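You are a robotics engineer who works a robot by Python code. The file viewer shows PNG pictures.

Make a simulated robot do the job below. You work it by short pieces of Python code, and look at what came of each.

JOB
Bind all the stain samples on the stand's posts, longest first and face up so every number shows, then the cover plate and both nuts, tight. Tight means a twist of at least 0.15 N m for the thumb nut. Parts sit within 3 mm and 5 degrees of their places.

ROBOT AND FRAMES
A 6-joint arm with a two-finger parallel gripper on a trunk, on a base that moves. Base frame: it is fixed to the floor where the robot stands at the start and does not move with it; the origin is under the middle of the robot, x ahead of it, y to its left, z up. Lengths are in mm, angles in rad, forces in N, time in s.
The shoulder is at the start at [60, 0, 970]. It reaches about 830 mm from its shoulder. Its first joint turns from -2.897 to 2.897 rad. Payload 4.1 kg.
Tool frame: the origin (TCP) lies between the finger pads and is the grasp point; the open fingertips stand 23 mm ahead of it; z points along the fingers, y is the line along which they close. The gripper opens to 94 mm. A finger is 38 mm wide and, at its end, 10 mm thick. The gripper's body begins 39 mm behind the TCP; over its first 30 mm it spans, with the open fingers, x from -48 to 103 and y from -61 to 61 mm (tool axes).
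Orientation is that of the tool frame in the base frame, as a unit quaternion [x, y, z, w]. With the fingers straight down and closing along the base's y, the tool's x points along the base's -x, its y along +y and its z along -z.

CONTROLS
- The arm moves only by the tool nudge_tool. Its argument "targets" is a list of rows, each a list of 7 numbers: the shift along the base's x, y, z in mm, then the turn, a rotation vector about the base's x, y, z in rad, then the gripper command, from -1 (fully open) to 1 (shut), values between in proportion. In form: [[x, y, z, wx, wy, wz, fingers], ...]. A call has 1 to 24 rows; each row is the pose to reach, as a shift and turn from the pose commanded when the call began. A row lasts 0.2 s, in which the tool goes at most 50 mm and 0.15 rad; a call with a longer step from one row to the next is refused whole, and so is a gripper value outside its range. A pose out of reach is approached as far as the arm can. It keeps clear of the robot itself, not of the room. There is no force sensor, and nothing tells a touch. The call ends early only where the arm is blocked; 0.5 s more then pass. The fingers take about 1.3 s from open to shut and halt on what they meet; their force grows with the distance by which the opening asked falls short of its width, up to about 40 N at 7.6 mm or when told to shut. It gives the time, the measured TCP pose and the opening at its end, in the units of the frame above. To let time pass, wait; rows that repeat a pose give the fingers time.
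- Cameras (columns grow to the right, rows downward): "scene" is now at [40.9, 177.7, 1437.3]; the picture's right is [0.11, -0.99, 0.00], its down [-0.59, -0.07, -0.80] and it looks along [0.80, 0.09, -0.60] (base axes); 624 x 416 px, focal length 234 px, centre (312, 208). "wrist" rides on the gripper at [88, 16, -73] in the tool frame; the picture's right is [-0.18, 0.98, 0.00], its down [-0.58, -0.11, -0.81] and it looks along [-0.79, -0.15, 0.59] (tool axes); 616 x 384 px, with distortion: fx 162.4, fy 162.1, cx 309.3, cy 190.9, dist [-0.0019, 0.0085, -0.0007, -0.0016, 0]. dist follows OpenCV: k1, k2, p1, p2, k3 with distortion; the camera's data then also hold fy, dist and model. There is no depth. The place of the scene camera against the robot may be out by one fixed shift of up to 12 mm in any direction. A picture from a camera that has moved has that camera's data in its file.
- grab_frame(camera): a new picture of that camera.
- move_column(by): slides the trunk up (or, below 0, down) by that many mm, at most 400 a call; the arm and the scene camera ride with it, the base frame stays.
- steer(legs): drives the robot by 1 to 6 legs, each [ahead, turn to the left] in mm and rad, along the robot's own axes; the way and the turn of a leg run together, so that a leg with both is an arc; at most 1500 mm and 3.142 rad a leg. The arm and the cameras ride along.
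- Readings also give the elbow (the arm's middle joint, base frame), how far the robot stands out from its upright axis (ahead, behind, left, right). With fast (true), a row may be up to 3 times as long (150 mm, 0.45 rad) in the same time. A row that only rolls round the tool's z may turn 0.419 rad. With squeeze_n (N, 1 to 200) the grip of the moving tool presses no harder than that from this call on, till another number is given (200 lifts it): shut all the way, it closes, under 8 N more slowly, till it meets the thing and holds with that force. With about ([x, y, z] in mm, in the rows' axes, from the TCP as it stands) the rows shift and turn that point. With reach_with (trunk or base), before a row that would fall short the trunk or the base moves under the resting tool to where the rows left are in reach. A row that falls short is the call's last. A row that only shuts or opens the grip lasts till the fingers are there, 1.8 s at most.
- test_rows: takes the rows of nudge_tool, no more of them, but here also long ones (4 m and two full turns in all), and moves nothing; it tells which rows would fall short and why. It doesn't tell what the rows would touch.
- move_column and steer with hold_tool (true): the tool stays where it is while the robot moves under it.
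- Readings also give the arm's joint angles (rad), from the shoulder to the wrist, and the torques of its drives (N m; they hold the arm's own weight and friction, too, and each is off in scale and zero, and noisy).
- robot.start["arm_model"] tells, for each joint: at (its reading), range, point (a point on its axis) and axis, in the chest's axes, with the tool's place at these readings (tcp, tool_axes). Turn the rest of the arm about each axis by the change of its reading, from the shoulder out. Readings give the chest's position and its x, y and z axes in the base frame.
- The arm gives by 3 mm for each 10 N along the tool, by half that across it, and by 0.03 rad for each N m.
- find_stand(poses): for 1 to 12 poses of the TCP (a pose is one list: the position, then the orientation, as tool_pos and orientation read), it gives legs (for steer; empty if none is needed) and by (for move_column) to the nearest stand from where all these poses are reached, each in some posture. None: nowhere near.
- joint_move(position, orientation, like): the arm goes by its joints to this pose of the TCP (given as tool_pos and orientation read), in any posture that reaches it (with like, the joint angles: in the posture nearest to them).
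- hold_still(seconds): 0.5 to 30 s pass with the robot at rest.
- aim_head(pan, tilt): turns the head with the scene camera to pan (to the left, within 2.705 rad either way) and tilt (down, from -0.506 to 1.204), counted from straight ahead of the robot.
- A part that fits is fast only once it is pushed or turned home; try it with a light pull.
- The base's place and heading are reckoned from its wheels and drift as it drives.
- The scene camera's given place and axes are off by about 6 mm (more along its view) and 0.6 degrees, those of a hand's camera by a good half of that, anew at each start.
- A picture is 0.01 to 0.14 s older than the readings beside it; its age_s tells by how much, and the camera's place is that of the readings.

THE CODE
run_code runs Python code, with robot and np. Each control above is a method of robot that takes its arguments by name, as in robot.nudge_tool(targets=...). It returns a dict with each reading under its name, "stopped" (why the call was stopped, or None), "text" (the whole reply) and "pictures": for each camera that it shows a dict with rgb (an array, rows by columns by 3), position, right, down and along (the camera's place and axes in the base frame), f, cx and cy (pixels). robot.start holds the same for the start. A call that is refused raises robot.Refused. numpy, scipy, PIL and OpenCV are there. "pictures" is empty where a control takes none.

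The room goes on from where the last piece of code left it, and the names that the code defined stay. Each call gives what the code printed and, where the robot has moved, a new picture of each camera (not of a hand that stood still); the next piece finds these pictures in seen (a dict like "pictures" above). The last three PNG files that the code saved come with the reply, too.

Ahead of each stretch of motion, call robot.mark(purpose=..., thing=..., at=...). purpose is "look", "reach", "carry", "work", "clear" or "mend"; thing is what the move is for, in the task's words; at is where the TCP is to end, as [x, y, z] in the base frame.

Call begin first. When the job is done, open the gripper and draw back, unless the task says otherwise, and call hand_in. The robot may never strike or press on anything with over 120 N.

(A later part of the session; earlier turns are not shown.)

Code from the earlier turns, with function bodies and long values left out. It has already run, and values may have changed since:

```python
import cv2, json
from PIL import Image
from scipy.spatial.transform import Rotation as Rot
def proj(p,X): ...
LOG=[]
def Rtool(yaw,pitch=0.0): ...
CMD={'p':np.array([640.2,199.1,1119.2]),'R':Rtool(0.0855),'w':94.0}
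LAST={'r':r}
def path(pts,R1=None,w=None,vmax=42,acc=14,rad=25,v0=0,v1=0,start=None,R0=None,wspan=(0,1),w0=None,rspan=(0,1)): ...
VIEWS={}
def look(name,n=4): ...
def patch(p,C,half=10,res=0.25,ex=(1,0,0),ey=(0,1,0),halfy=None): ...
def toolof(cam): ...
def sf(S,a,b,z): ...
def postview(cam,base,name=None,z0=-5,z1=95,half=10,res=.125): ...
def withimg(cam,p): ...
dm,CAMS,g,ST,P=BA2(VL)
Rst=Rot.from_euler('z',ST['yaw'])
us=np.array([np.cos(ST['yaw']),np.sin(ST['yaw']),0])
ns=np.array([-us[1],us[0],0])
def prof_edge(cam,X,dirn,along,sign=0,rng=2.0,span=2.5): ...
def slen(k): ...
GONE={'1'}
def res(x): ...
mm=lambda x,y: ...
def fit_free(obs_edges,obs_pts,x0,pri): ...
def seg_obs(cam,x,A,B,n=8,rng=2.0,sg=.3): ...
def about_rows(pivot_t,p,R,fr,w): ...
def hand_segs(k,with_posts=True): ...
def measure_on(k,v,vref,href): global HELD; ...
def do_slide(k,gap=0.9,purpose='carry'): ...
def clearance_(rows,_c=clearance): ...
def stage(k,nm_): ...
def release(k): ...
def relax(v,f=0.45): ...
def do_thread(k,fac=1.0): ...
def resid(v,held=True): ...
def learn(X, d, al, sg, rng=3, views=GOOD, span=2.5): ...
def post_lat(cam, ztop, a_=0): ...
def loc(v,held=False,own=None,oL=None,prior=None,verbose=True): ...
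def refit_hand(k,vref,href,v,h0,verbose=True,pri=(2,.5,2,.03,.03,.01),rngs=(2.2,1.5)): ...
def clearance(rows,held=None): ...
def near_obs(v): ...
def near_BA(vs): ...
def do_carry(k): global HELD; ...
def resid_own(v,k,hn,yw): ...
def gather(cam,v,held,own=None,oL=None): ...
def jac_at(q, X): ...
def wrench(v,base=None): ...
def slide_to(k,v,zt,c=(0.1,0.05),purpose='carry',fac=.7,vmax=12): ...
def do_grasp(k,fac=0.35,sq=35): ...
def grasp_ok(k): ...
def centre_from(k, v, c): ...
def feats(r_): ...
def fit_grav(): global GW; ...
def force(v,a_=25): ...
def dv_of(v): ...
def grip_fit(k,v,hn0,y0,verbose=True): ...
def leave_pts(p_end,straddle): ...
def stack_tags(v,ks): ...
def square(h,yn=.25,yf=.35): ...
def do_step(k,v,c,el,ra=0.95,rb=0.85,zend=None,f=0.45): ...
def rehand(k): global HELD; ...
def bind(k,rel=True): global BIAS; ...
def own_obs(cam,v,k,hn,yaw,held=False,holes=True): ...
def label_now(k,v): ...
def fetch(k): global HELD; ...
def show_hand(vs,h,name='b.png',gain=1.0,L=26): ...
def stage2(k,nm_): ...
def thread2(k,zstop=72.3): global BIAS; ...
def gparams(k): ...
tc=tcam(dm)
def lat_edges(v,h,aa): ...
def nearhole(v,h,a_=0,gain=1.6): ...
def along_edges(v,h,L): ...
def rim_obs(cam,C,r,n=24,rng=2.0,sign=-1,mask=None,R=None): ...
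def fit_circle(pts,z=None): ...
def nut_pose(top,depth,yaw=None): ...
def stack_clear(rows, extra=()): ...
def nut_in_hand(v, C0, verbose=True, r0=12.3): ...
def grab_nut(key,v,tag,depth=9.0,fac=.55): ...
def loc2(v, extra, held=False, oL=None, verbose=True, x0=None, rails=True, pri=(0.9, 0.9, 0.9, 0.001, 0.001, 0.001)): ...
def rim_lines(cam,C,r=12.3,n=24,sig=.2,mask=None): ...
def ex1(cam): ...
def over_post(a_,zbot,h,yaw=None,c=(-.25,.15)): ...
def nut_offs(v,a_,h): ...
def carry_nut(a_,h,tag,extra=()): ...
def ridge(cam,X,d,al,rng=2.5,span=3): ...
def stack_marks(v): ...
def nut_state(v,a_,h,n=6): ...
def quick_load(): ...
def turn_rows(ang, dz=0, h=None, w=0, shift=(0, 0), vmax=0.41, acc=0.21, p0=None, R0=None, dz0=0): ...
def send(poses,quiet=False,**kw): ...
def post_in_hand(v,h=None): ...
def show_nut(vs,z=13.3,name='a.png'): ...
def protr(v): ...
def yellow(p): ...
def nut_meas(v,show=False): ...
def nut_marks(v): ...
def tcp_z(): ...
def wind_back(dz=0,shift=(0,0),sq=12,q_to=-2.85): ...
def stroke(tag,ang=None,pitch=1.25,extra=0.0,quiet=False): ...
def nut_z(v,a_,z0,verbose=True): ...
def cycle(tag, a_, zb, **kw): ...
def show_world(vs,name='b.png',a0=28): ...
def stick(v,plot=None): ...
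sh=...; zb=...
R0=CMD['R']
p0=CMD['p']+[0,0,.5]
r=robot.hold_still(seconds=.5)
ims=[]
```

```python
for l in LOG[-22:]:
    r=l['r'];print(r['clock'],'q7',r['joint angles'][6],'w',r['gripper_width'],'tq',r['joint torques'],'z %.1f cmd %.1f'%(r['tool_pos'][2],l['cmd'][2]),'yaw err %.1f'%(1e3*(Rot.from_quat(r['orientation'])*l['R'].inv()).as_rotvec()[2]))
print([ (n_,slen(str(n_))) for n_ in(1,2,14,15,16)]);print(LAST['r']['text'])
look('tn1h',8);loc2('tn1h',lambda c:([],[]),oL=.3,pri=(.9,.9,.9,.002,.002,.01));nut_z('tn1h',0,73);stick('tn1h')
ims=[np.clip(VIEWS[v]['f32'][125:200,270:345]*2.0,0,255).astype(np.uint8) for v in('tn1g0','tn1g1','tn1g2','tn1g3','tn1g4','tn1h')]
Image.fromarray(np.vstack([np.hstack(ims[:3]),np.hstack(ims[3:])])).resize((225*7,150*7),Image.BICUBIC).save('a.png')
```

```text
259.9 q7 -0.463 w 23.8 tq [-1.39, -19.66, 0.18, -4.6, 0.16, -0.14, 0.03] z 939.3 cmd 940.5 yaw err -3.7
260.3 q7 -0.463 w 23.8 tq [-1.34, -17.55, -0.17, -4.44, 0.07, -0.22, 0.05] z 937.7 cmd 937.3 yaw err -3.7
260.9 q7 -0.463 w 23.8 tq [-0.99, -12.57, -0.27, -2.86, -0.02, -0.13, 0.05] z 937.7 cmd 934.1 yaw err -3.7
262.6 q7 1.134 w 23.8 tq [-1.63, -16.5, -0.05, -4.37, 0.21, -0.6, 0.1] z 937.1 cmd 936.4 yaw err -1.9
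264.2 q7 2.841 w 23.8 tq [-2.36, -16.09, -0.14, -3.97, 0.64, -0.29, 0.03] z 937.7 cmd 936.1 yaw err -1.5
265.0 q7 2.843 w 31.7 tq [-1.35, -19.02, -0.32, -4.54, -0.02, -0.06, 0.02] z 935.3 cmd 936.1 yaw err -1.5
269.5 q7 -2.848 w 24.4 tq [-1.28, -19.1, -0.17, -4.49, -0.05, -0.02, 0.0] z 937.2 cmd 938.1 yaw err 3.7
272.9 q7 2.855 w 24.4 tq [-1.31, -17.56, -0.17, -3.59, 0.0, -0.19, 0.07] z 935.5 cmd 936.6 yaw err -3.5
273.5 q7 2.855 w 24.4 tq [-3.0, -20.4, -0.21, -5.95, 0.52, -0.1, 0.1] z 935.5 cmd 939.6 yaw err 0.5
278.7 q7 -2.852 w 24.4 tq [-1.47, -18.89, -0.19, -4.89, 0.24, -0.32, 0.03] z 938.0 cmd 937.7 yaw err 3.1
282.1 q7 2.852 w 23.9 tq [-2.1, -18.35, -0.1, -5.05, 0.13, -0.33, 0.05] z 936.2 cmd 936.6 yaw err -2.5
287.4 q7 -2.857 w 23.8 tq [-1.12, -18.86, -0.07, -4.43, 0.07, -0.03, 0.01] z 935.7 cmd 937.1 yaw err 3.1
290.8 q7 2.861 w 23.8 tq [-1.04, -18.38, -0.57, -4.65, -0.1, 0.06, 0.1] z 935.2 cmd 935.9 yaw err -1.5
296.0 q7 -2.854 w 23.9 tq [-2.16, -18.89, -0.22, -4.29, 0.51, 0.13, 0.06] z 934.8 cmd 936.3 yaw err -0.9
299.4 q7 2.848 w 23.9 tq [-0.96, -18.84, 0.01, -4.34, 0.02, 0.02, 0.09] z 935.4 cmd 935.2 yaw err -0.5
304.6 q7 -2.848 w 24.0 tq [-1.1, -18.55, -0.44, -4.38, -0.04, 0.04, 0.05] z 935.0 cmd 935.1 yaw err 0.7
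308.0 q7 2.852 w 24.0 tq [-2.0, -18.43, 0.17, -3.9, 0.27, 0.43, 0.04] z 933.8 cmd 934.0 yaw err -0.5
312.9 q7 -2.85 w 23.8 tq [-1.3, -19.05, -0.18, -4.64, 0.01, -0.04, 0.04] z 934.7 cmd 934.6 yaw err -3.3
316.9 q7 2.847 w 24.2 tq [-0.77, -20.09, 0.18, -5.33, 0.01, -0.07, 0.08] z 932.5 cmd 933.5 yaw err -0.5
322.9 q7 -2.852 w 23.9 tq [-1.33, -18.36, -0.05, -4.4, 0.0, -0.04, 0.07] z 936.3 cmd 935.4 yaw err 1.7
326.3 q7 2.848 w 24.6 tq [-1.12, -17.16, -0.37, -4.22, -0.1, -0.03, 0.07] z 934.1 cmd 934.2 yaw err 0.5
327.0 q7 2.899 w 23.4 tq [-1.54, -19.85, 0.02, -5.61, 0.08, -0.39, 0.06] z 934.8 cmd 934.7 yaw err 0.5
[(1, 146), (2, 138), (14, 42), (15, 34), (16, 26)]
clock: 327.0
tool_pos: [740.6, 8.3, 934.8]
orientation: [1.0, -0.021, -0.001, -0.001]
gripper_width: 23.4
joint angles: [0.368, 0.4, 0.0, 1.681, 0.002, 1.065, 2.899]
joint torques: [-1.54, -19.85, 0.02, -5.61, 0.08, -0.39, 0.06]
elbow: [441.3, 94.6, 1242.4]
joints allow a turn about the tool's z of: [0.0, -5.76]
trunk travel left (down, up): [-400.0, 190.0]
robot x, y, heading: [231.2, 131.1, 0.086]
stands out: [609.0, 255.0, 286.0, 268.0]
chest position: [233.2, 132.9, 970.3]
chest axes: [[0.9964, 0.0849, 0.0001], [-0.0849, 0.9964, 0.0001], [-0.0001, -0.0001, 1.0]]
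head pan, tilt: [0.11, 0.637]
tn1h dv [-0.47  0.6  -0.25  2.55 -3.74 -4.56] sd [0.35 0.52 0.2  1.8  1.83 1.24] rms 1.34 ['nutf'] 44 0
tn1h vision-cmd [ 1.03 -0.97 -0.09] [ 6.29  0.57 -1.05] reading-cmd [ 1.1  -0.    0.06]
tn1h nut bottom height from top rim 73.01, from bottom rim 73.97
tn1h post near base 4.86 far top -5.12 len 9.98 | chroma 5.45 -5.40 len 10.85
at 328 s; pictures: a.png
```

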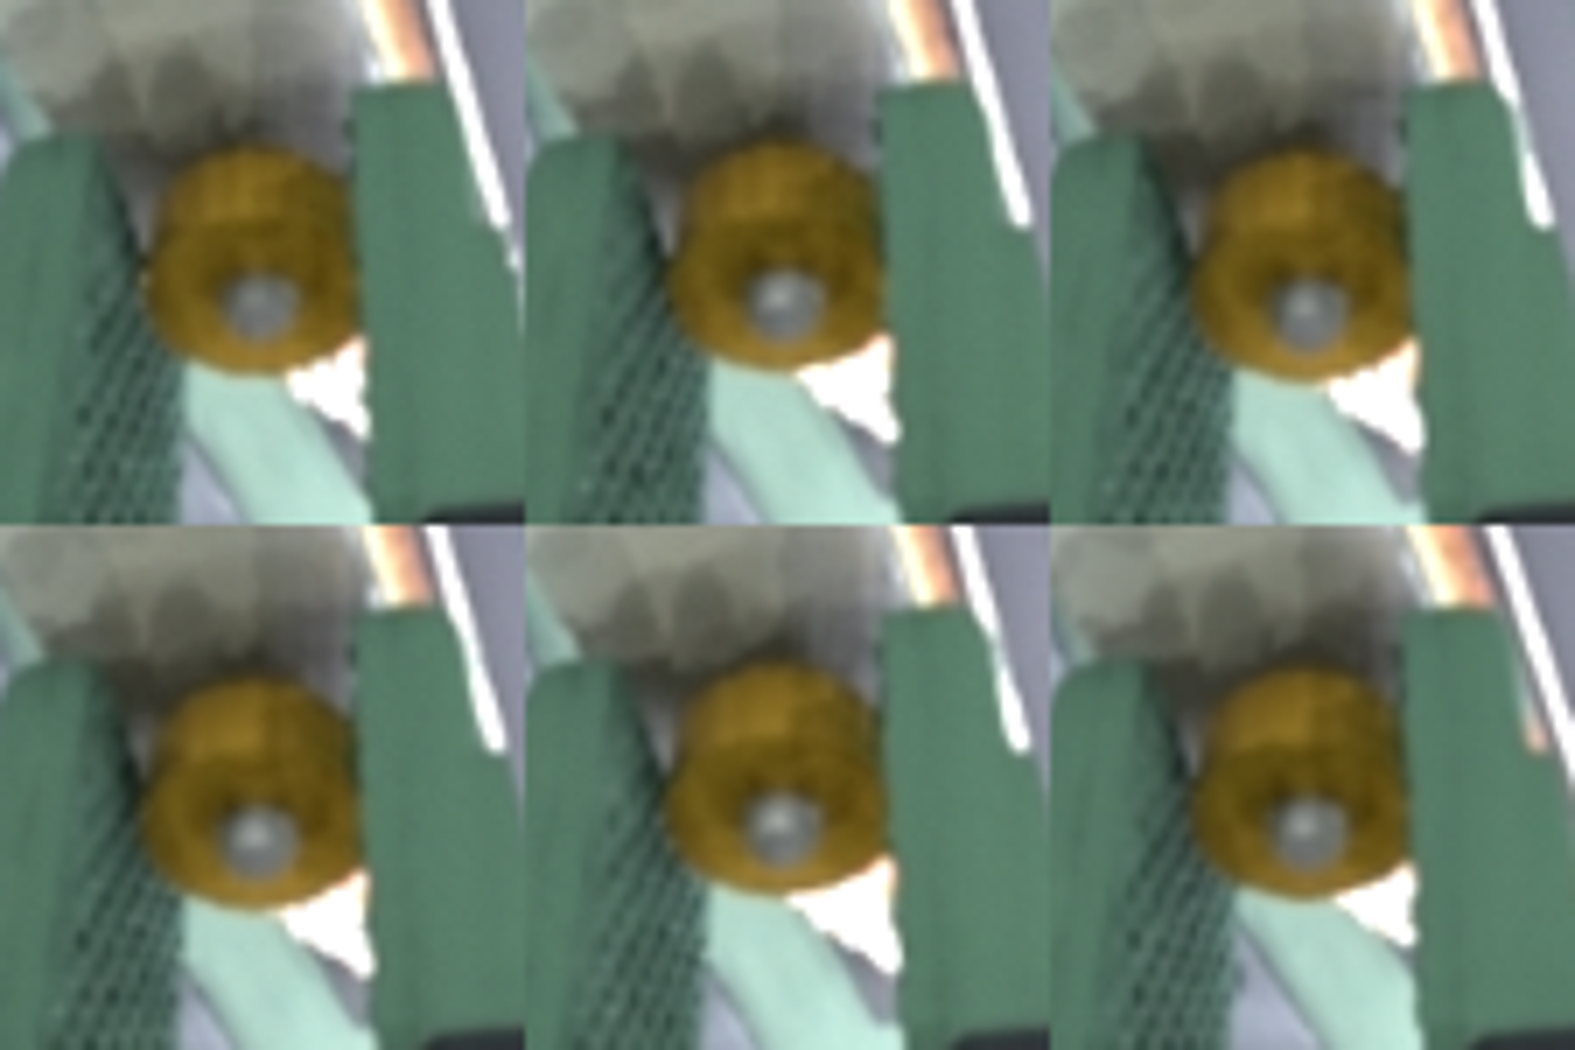

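```python
def unroll(v,t0=-1.0,t1=1.0):
    far,nb,post=nut_marks(v);c=withimg(tc,VIEWS[v]);x0=(far+12.3+(nb-21.6+.87)) /2*1.0
    th=np.arange(t0,t1,.005);zs=np.arange(-1,12.5,.06);T,Z=np.meshgrid(th,zs)
    X=np.stack([x0+12.4*np.cos(T),.2+x0*.18+12.4*np.sin(T),13.3+Z],-1)
    im=cv2.remap(VIEWS[v]['f32'],*[proj(c,X.reshape(-1,3))[:,i].reshape(T.shape).astype(np.float32) for i in(0,1)],cv2.INTER_CUBIC)
    return th,zs,im
rowsI=[];can=[]
for v in('tn1b','tn1d','tn1f','tn1g0','tn1g1','tn1g2','tn1g3','tn1g4','tn1h'):
    th,zs,im=unroll(v);I=im[...,0];hp=I-cv2.GaussianBlur(I,(0,0),sigmaX=22,sigmaY=.1);hp=cv2.GaussianBlur(hp,(0,0),sigmaX=1,sigmaY=12)
    a=np.clip(im*2.2,0,255).astype(np.uint8)[::2];b=np.clip(128+hp*35,0,255).astype(np.uint8)[::2];row=np.hstack([a,np.dstack([b]*3)]).copy();cv2.putText(row,v,(4,14),0,.5,(255,255,255),1);rowsI.append(row)
    pr=hp[(zs>2.5)&(zs<8)].mean(0)*np.hanning(len(th));Ns=np.arange(14,62,2);S_=np.array([(pr*np.exp(-1j*n*th)).sum() for n in Ns])/len(th)*4
    print('   ',' '.join('%d:%.2f/%d'%(n,abs(s),np.degrees(np.angle(s))) for n,s in zip(Ns,S_) if abs(s)>.6*abs(S_).max()))
Image.fromarray(np.vstack(rowsI)).resize((1200,int(sum(r.shape[0] for r in rowsI)*1.2))).save('a.png')
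c=CAMS['tn1h'];im,A,B=patch(c,P['nutf'],half=20,res=.05);Image.fromarray(np.clip(im*1.5,0,255).astype(np.uint8)).save('b.png')
```

```text
tn1b far rim -11.93 near bottom 21.40 post 1.65 | post-far 13.57 post-nb -19.75
    20:0.82/-126 22:1.15/-140 24:1.13/-153 26:0.84/-172
tn1d far rim -13.51 near bottom 19.93 post -0.56 | post-far 12.95 post-nb -20.50
    14:0.77/-33 22:1.12/163 24:1.22/153 26:0.94/142
tn1f far rim -11.32 near bottom 21.59 post 1.39 | post-far 12.70 post-nb -20.20
    14:1.00/-152 16:1.43/-154 18:1.27/-150
tn1g0 far rim -11.74 near bottom 20.59 post 0.09 | post-far 11.83 post-nb -20.50
    18:0.83/-158 20:0.99/-129 22:1.11/-111 24:1.07/-108 26:0.88/-118
tn1g1 far rim -11.15 near bottom 21.31 post 1.41 | post-far 12.57 post-nb -19.90
    16:0.73/-171 18:0.98/-147 20:1.04/-127 22:0.94/-112 24:0.80/-106 26:0.64/-112
tn1g2 far rim -13.22 near bottom 20.28 post -0.80 | post-far 12.42 post-nb -21.08
    14:0.69/-49 20:0.89/-175 22:1.13/173 24:1.08/163 26:0.81/152
tn1g3 far rim -13.62 near bottom 19.90 post -0.40 | post-far 13.22 post-nb -20.30
    14:1.39/-78 16:1.28/-87
tn1g4 far rim -11.08 near bottom 21.61 post 1.77 | post-far 12.85 post-nb -19.84
    14:1.03/-114 16:1.04/-121 18:0.65/-120
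tn1h far rim -11.77 near bottom 21.17 post 0.99 | post-far 12.76 post-nb -20.18
    14:0.86/-76 16:0.88/-89 18:0.72/-113 22:0.60/151 24:0.70/128 26:0.63/114
at 328 s; pictures: a.png, b.png
```

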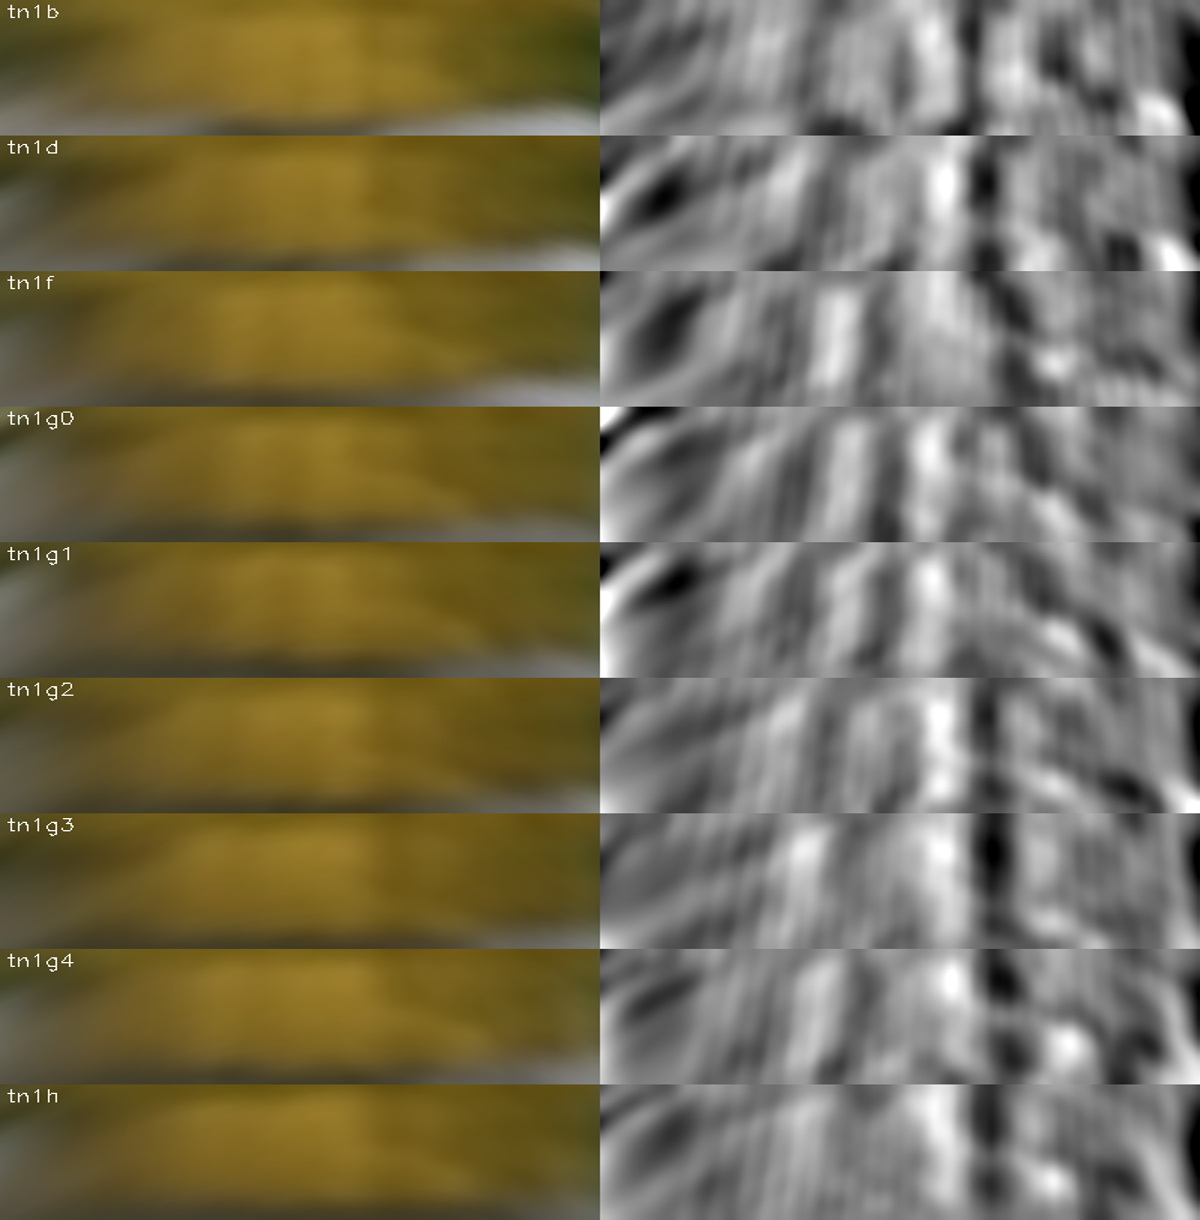

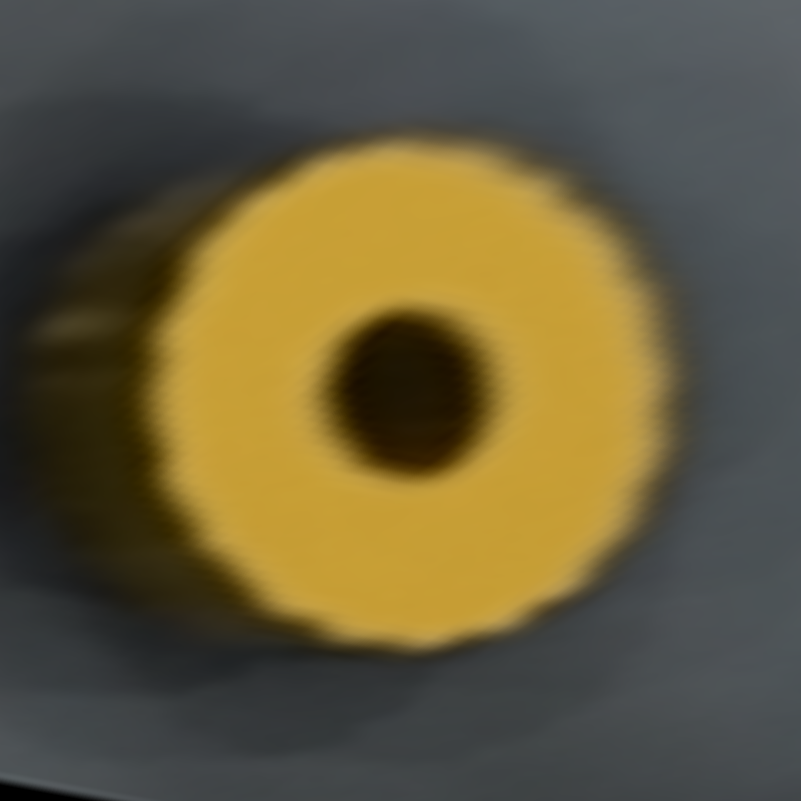

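```python
robot.mark(purpose='work',thing='thumb nut',at=list(map(float,CMD['p'])))
q=LAST['r']['joint angles'][6];rows=turn_rows(-0.62-q,dz=-1.0,w=32)
send([(CMD['p'],CMD['R'],32)]+rows);look('k0',8);loc('k0');print('TCP',Rst.inv().apply(toolof(CAMS['k0'])[0]-sf(ST,0,0,0)));nut_z('k0',0,73)
send([(CMD['p'],CMD['R'],0)],squeeze_n=25);look('k1',8)
send(turn_rows(.14));look('k2',8)
ims=[np.clip(VIEWS[v]['f32'][128:196,272:340]*1.6,0,255).astype(np.uint8) for v in('k0','k1','k2')]
Image.fromarray(np.hstack(ims)).resize((204*9,68*9),Image.BICUBIC).save('a.png')
```

```text
t 330.6 stopped None pos [741.0, 8.6, 932.7] err [ 1.5   0.3  -1.04] rot err(mrad) [ 2.63 -2.61  4.55] w 31.7 q7 -0.623 tq [-1.21, -18.41, -0.11, -4.17, -0.03, 0.02, 0.07]
k0 dv [ 0.37  1.69 -0.01  0.83  0.09 -8.04] sd [0.23 0.31 0.16 1.13 0.9  0.98] rms 1.21 ['nutf'] 44
k0 vision-cmd [ 1.38 -0.03 -0.48] [ 2.5  -1.66 -3.79] reading-cmd [ 1.5   0.3  -1.04]
TCP [-0.04  0.08 97.22]
k0 nut bottom height from top rim 72.55, from bottom rim 73.97
t 331.3 stopped None pos [741.1, 8.3, 932.6] err [ 1.6  -0.   -1.14] rot err(mrad) [ 2.63 -2.61  4.55] w 23.7 q7 -0.623 tq [-1.69, -18.24, -0.29, -4.39, 0.05, 0.1, 0.09]
t 331.9 stopped None pos [741.3, 8.3, 932.7] err [ 1.8  -0.   -1.04] rot err(mrad) [ 0.19 -0.99 11.35] w 23.8 q7 -0.487 tq [-2.15, -19.08, 0.22, -4.58, 0.46, 0.45, 0.24]
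at 332 s; pictures: scene, wrist, a.png
```

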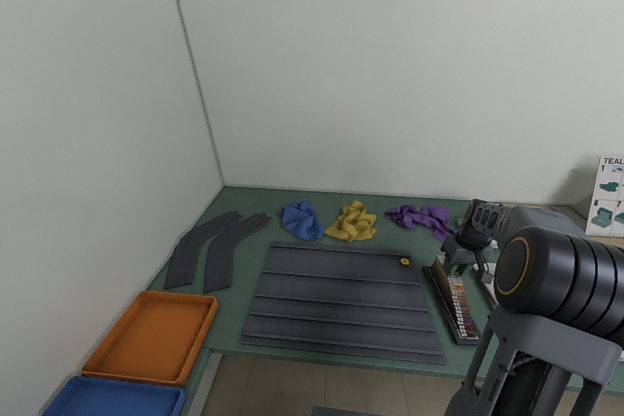

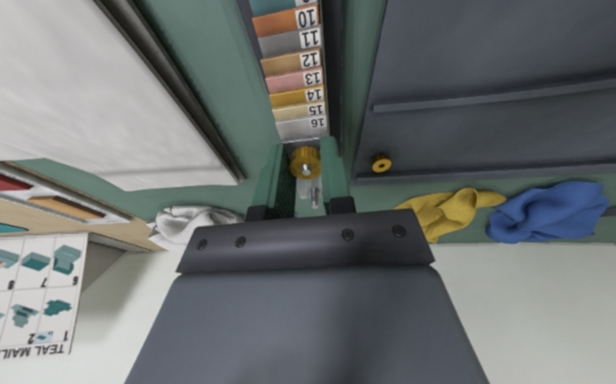

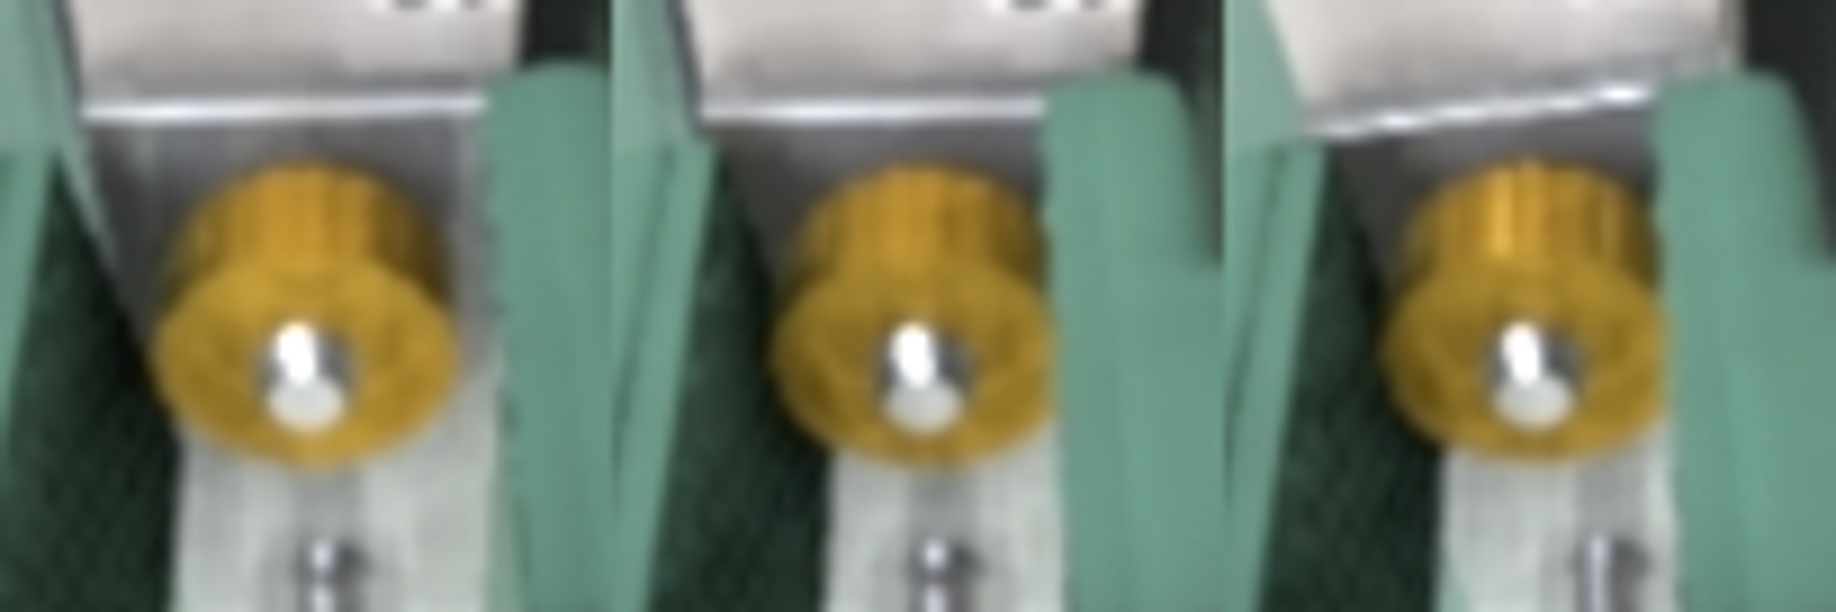

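```python
r=robot.hold_still(seconds=.5);print(r['joint torques'],r['joint angles'][6],r['gripper_width'],r['orientation'])
for v in('k0','k1','k2'):
    loc2(v,lambda c:([],[]),oL=.3,pri=(.9,.9,.9,.0015,.0015,.01));stack_marks(v)
ims=[]
for v in('setn1c','k0','k2'):
    cam=CAMS[v];im,A,B=patch(cam,sf(ST,0,0,87),half=26,halfy=17,res=.06,ex=-us,ey=-ns);im=np.clip(im*1.5,0,255).astype(np.uint8).copy();o=cam['position']
    for z,r_,col in((87,3.2,(255,0,0)),(83,12.4,(0,255,0)),(71,12.4,(0,255,255)),(67,12.4,(255,0,255)),(83,4,(0,255,0))):
        for t in np.linspace(0,2*np.pi,70):
            X=sf(ST,r_*np.cos(t),r_*np.sin(t),z);X=o+(X-o)*(ST['z']+87-o[2])/(X[2]-o[2])-sf(ST,0,0,87)
            cv2.circle(im,(int(283-X@ns/.06),int(433-X@us/.06)),1,col,-1)
    ims.append(im)
Image.fromarray(np.hstack(ims)).save('a.png')
```

```text
[-1.9, -19.3, -0.22, -4.56, 0.48, 0.43, 0.23] -0.487 23.7 [-0.103, 0.995, 0.0, 0.001]
k0 dv [ 0.14  1.95  0.    0.16 -0.1  -9.57] sd [0.26 0.3  0.19 1.16 1.2  0.94] rms 1.28 ['nutf'] 54 0
k0 vision-cmd [ 1.18  0.05 -0.46] [ 1.83 -1.85 -5.32] reading-cmd [ 1.5   0.3  -1.04]
k0 [-88. -10. 168.] [ 0.43 -1.5  -0.3  -0.21 -0.27 -0.37] [-0.1  -0.44 -0.31 -0.21]
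k1 dv [ 0.36  1.59 -0.12 -0.49  0.45 -3.62] sd [0.27 0.33 0.19 1.25 1.29 0.99] rms 1.48 ['nutf'] 53 0
k1 vision-cmd [ 1.4  -0.18 -0.73] [ 0.65 -1.52  1.67] reading-cmd [ 1.6  -0.   -1.14]
k1 [-87. -11. 168.] [ 0.54 -1.34 -0.31 -0.07 -0.12 -0.25] [-0.1  -0.23 -0.29 -0.13]
k2 dv [ 0.37 -1.03 -0.34 -1.02 -0.02  2.94] sd [0.25 0.37 0.18 1.37 1.2  0.95] rms 0.48 ['nutf'] 46 0
k2 vision-cmd [ 1.87 -0.06 -0.7 ] [-1.75 -1.06 16.34] reading-cmd [ 1.8  -0.   -1.04]
k2 [-88.   0. 168.] [ 0.68 -1.14 -0.16  0.13  0.09 -0.12] [ 0.04 -0.17 -0.24 -0.14]
at 332 s; pictures: scene, wrist, a.png
```

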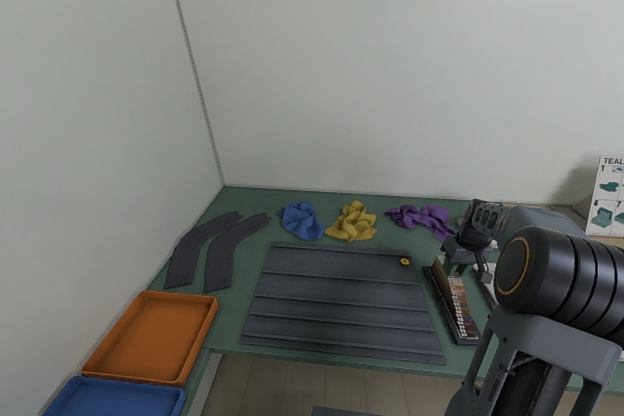

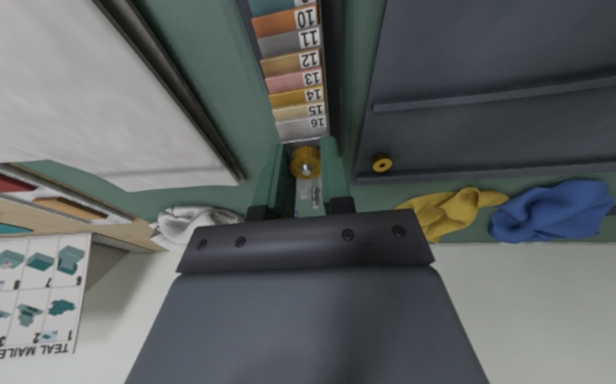

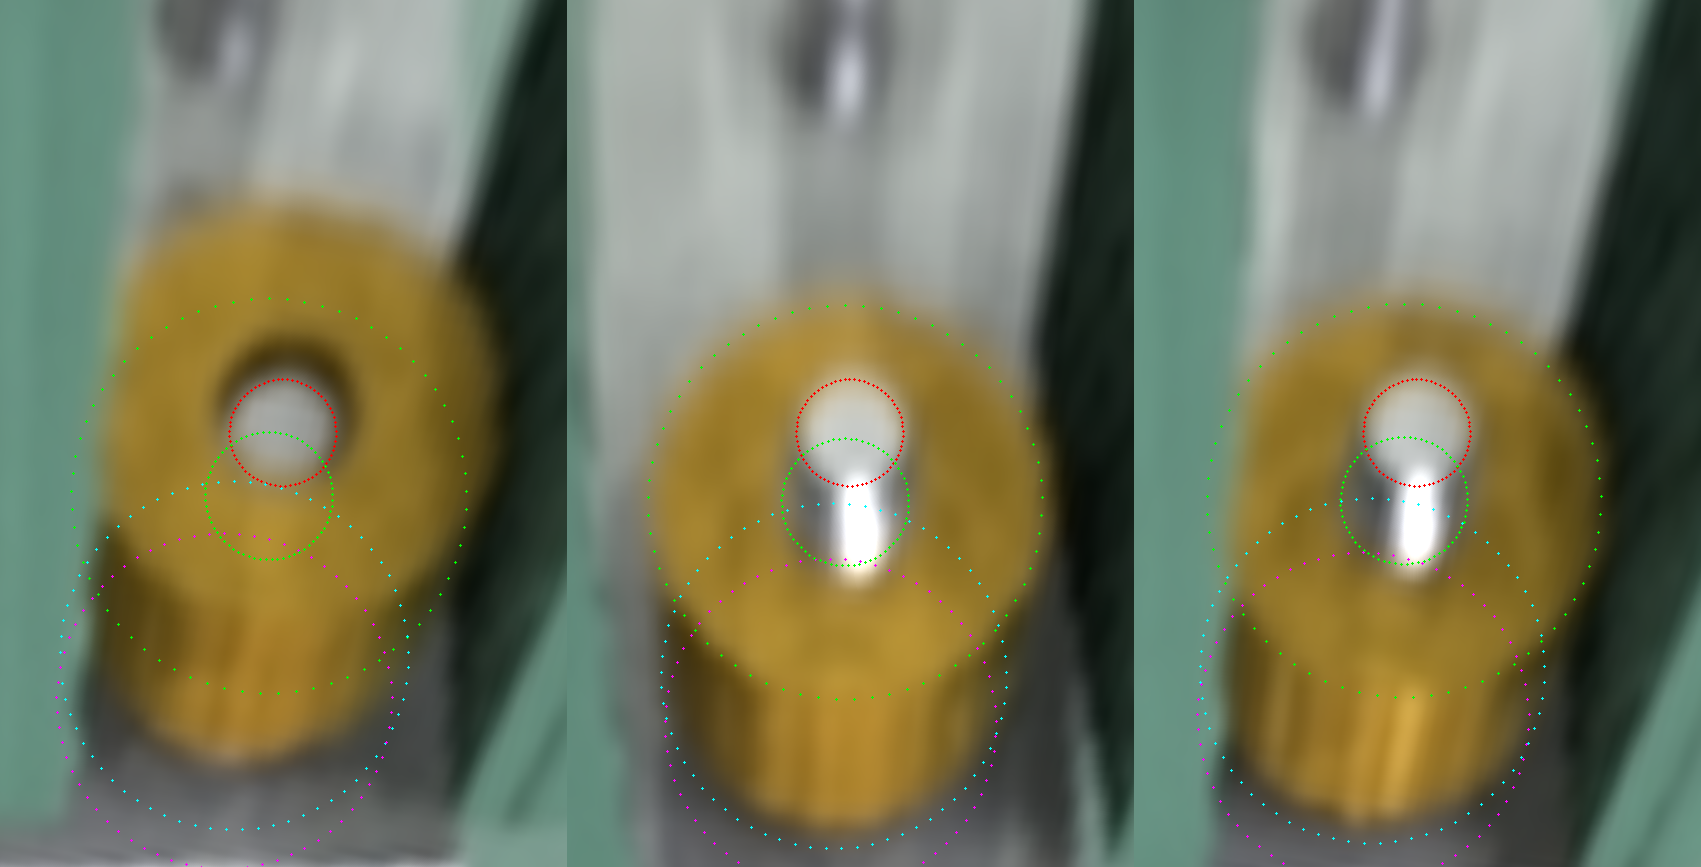

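```python
send(turn_rows(.14),squeeze_n=35);look('k3',8);print(quick_load())
loc2('k3',lambda c:([],[]),oL=.3,pri=(.9,.9,.9,.0015,.0015,.01));stack_marks('k3')
ims=[np.clip(VIEWS[v]['f32'][128:196,272:340]*1.6,0,255).astype(np.uint8) for v in('k1','k2','k3')]
Image.fromarray(np.hstack(ims)).resize((204*9,68*9),Image.BICUBIC).save('a.png')
```

```text
t 333.5 stopped None pos [741.5, 8.3, 932.9] err [ 2.   -0.   -0.84] rot err(mrad) [ 0.05 -1.    3.03] w 23.7 q7 -0.34 tq [-2.52, -22.15, -0.14, -5.27, 0.44, 0.24, 0.18]
[ 0.9 -2.8 -5.5]
k3 dv [ 0.08 -0.25 -0.42 -0.62  0.14 -2.48] sd [0.24 0.24 0.2  1.06 1.16 0.94] rms 0.38 ['nutf'] 53 0
k3 vision-cmd [ 2.01 -0.1  -0.53] [-2.63 -0.13  3.45] reading-cmd [ 2.   -0.   -0.84]
k3 [-86.  14. 168.] [ 0.59 -1.09 -0.11  0.16  0.12 -0.1 ] [ 0.16 -0.12 -0.1  -0.02]
at 334 s; pictures: scene, wrist, a.png
```

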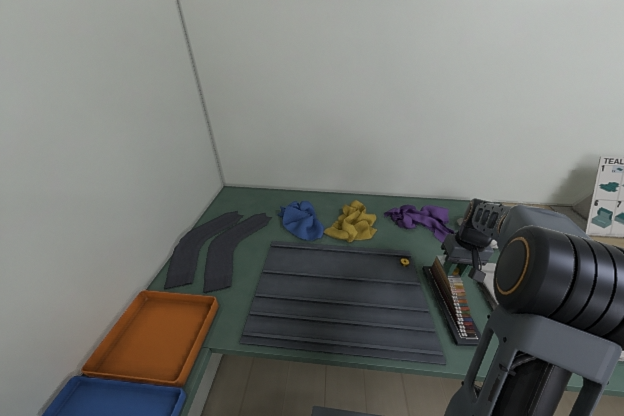

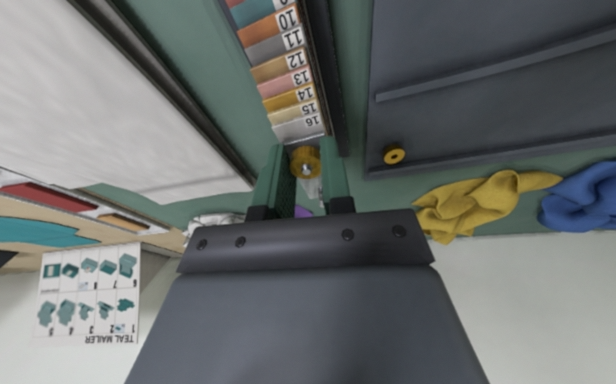

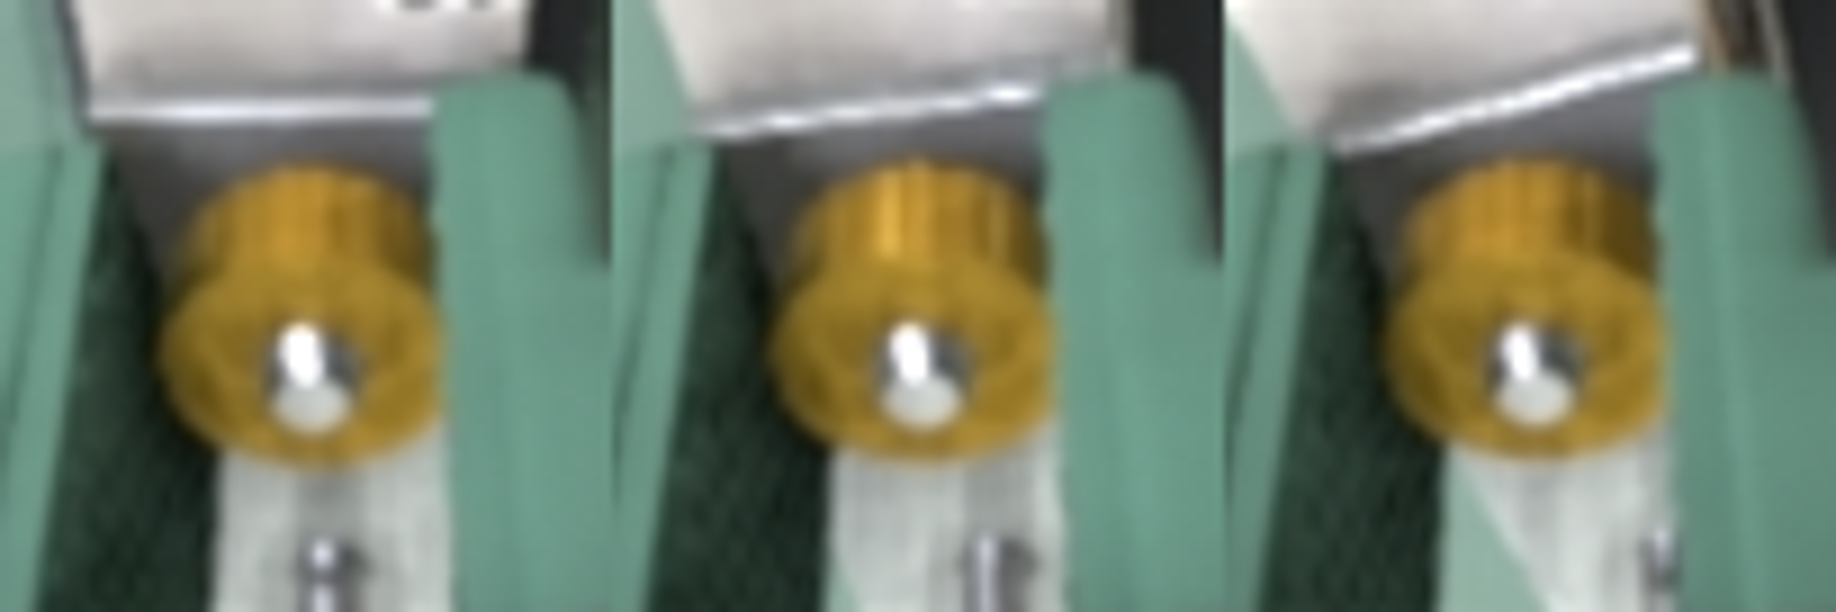

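```python
robot.mark(purpose='clear',thing='thumb nut',at=list(map(float,CMD['p']+[0,0,26])))
send([(CMD['p'],CMD['R'],33)],quiet=True)
R=Rtool(ST['yaw'],0);p=sf(ST,36,92,846-ST['z']+23);up=np.r_[CMD['p'][:2],ST['z']+87+12+23]
rows=path([up,np.r_[p[:2],up[2]],p],R,w=36,w0=33,vmax=40,acc=11,rad=[12,40],wspan=(.35,.8),rspan=(.15,.8))
cl=stack_clear(rows,(0,));print(cl,[np.round(Rst.inv().apply(r_[0]-sf(ST,0,0,23))).tolist() for r_ in rows]);assert min(cl)>2.5
robot.mark(purpose='reach',thing='second thumb nut',at=list(map(float,nut_pose(P['nutf'],9)[0])))
send(rows);look('pren2',8);cam=loc('pren2')
im=postview(cam,sf(ST,0,0,0),z0=52,z1=92,half=26,res=.04);im=np.clip(im*1.3,0,255).astype(np.uint8).copy()
for z in range(54,91,2): cv2.line(im,(0,(92-z)*25),(14,(92-z)*25),(255,255,0),1);cv2.putText(im,str(z),(16,(92-z)*25+4),0,.4,(255,255,0),1)
Image.fromarray(im).save('a.png')
```

```text
[3.4, 8.8, 11.9, 19.4, 36.2, 28.8, 18.2, 13.3] [[-1.0, 0.0, 85.0], [2.0, 10.0, 99.0], [14.0, 38.0, 99.0], [27.0, 71.0, 96.0], [36.0, 91.0, 70.0], [36.0, 92.0, 40.0], [36.0, 92.0, 20.0], [36.0, 92.0, 10.0]]
t 337.2 stopped None pos [759.6, 103.1, 866.6] err [-0.2  -2.08 -2.4 ] rot err(mrad) [ 0.   -0.   -0.72] w 35.9 q7 -0.253 tq [-1.36, -19.45, 0.08, -3.92, 0.01, -0.02, 0.09]
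pren2 dv [ 0.2  -0.08 -0.35  0.82 -0.32 -0.41] sd [0.17 0.17 0.25 0.89 1.   0.69] rms 0.40 ['nutf'] 32
pren2 vision-cmd [ 0.63 -1.89 -1.91] [ 0.39 -0.48  0.45] reading-cmd [-0.2  -2.08 -2.4 ]
at 337 s; pictures: scene, wrist, a.png
```

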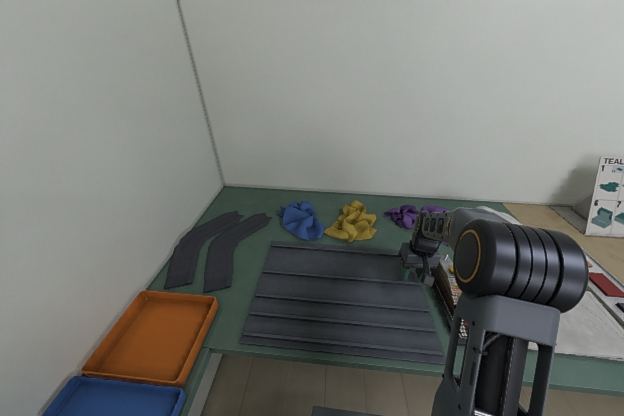

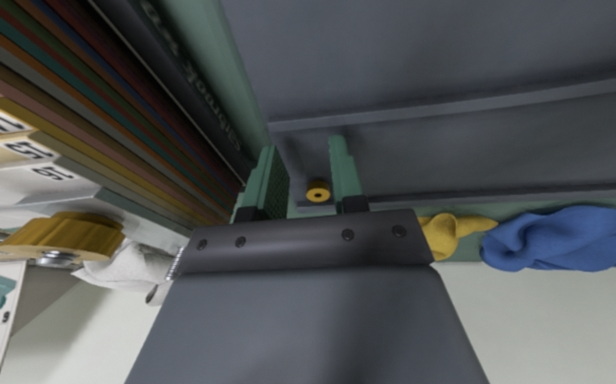

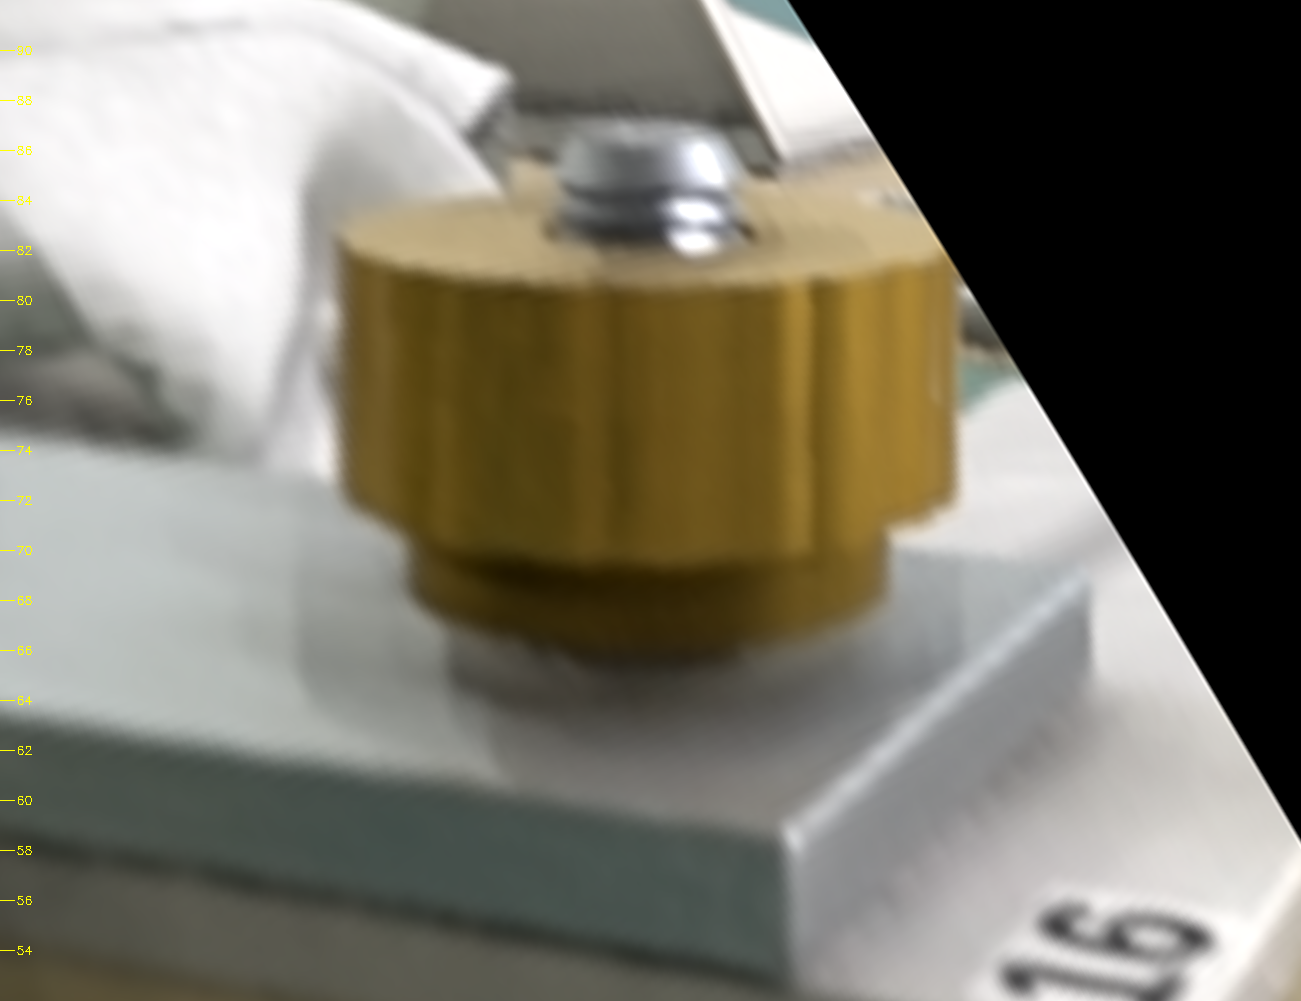

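```python
ims=[]
for v in('pren1','gripn1','pren2'):
    cam=CAMS[v];im,A,B=patch(cam,sf(ST,12,18,35),half=41,halfy=14,res=.07,ex=(0,0,-1),ey=-us);im=np.clip(255*(im.clip(0)/200)**.6,0,255).astype(np.uint8).copy()
    for z in range(0,73,4): cv2.line(im,(0,int((76-z)/.07)),(24,int((76-z)/.07)),(255,255,0),1);cv2.putText(im,str(z),(26,int((76-z)/.07)+4),0,.4,(255,255,0),1)
    ims.append(im);print(v,Rst.inv().apply(cam['position']-sf(ST,0,0,0)),[round(67+prof_edge(cam,sf(ST,a_,18.2,67),np.array([0,0,1.]),us,1,2,2)[0],2) for a_ in(12,25,38)])
Image.fromarray(np.hstack(ims)).save('a.png')
```

```text
pren1 [-38.44 114.84 107.76] [np.float64(66.91), np.float64(66.91), np.float64(67.07)]
gripn1 [-37.56 111.83  87.9 ] [np.float64(66.8), np.float64(66.81), np.float64(66.9)]
pren2 [-49.7  108.63 101.76] [np.float64(66.55), np.float64(66.67), np.float64(69.37)]
at 337 s; pictures: a.png
```

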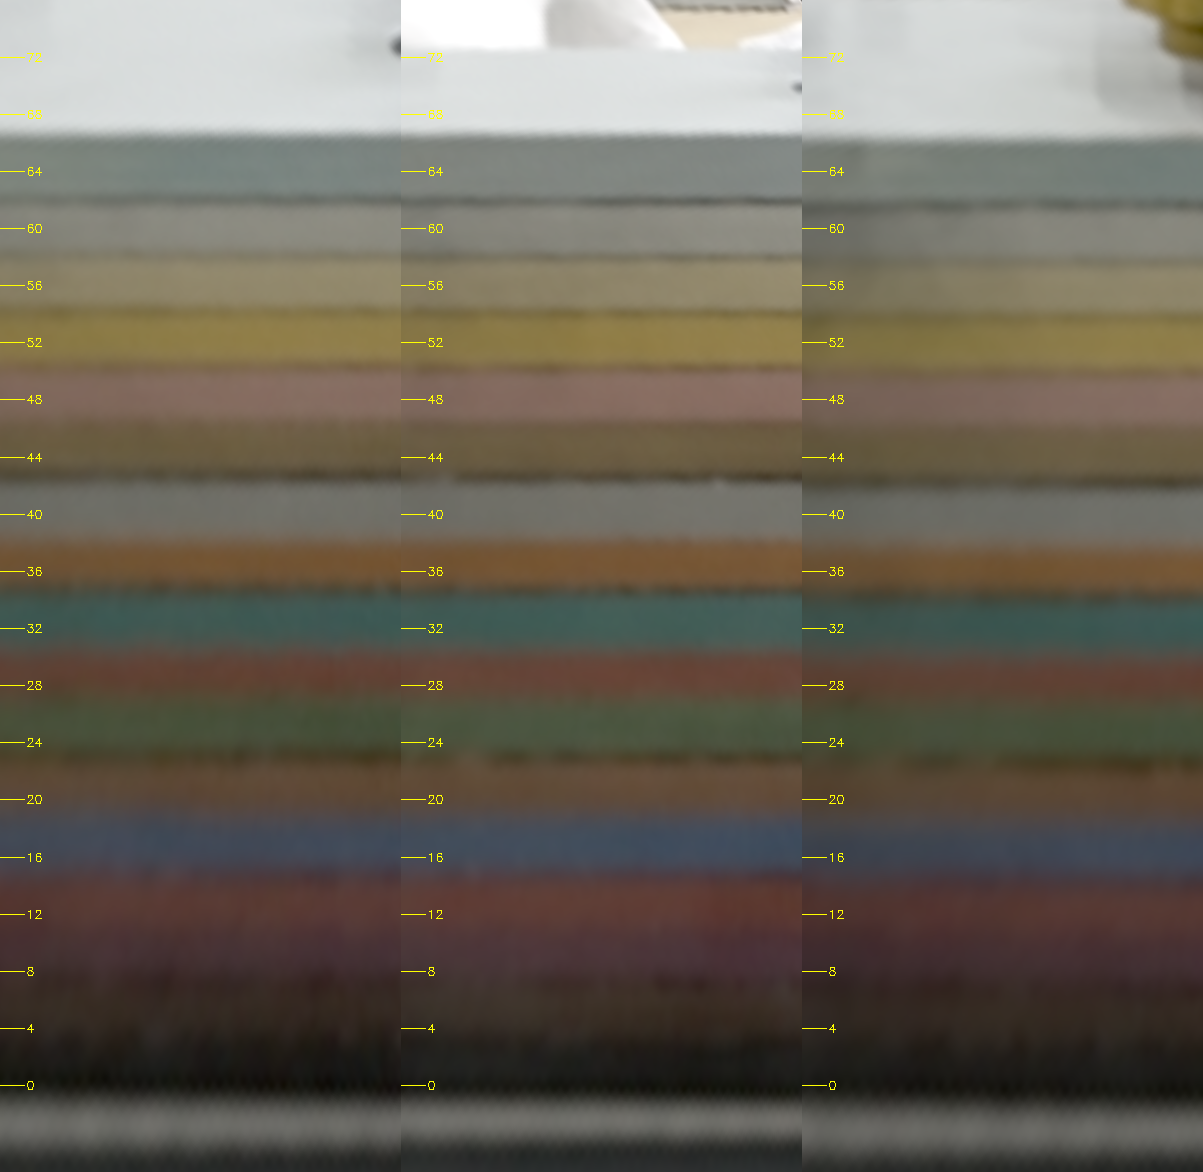

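```python
p,R=nut_pose(P['nutf'],8.6);pc=p-np.array([.9,-.2,-1.4])
mid=np.r_[pc[:2],CMD['p'][2]+1]
rows=path([mid,pc],R,w=36,w0=36,vmax=26,acc=8,rad=[11])
cl=stack_clear(rows,(0,));print(cl,[np.round(r_[0]-pc).tolist() for r_ in rows]);assert min(cl)>5
send(rows+[(pc,R,0)],squeeze_n=35)
GONE.add('nutf');look('gripn2',6)
def ex2(cam): return [],rim_lines(cam,P['nutf'],12.3,sig=.3,mask=lambda X,t:abs(np.sin(t-ST['yaw']))<.5)
cam=loc('gripn2');pt,Rt=toolof(cam);h=Rt.inv().apply(P['nutf']-pt);print('by map',h);x=nut_in_hand('gripn2',h)
cam=loc2('gripn2',ex2);pt,Rt=toolof(cam);h=Rt.inv().apply(P['nutf']-pt);print('with rim',h);x=nut_in_hand('gripn2',h)
show_nut(['gripn1','gripn2'])
```

```text
[13.2, 13.1, 13.0, 11.8, 11.8] [[-48.0, -8.0, 14.0], [-33.0, -6.0, 14.0], [-11.0, -2.0, 14.0], [-0.0, -0.0, 7.0], [0.0, 0.0, 0.0]]
t 339.6 stopped None pos [815.2, 113.5, 855.2] err [ 0.65 -0.95 -0.22] rot err(mrad) [-1.99 -0.18 -0.72] w 23.8 q7 -0.225 tq [-1.2, -22.63, -0.07, -4.48, 0.02, -0.04, 0.03]
gripn2 dv [-0.3   0.86 -2.27  0.15  0.21  0.14] sd [0.17 0.33 0.49 1.01 1.02 1.01] rms 1.02 [] 7
gripn2 vision-cmd [ 1.21 -0.11 -0.57] [-2.34  2.   -0.65] reading-cmd [ 0.65 -0.95 -0.22]
by map [ 0.28 -0.   15.23]
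gripn2 rim [ 0.71  0.25 12.26] rms 0.24 26 bore [ 0.62  0.05 15.23] 7.8867736
gripn2 dv [-0.33  0.93 -1.8   0.22  0.26  0.02] sd [0.16 0.27 0.21 1.02 1.03 0.99] rms 0.95 [] 15 8
gripn2 vision-cmd [ 1.17 -0.05 -0.1 ] [-2.27  2.05 -0.77] reading-cmd [ 0.65 -0.95 -0.22]
with rim [ 0.26 -0.07 15.7 ]
gripn2 rim [ 0.26  0.15 12.33] rms 0.23 26 bore [ 0.16 -0.05 15.7 ] 7.927693
at 340 s; pictures: scene, wrist, a.png
```

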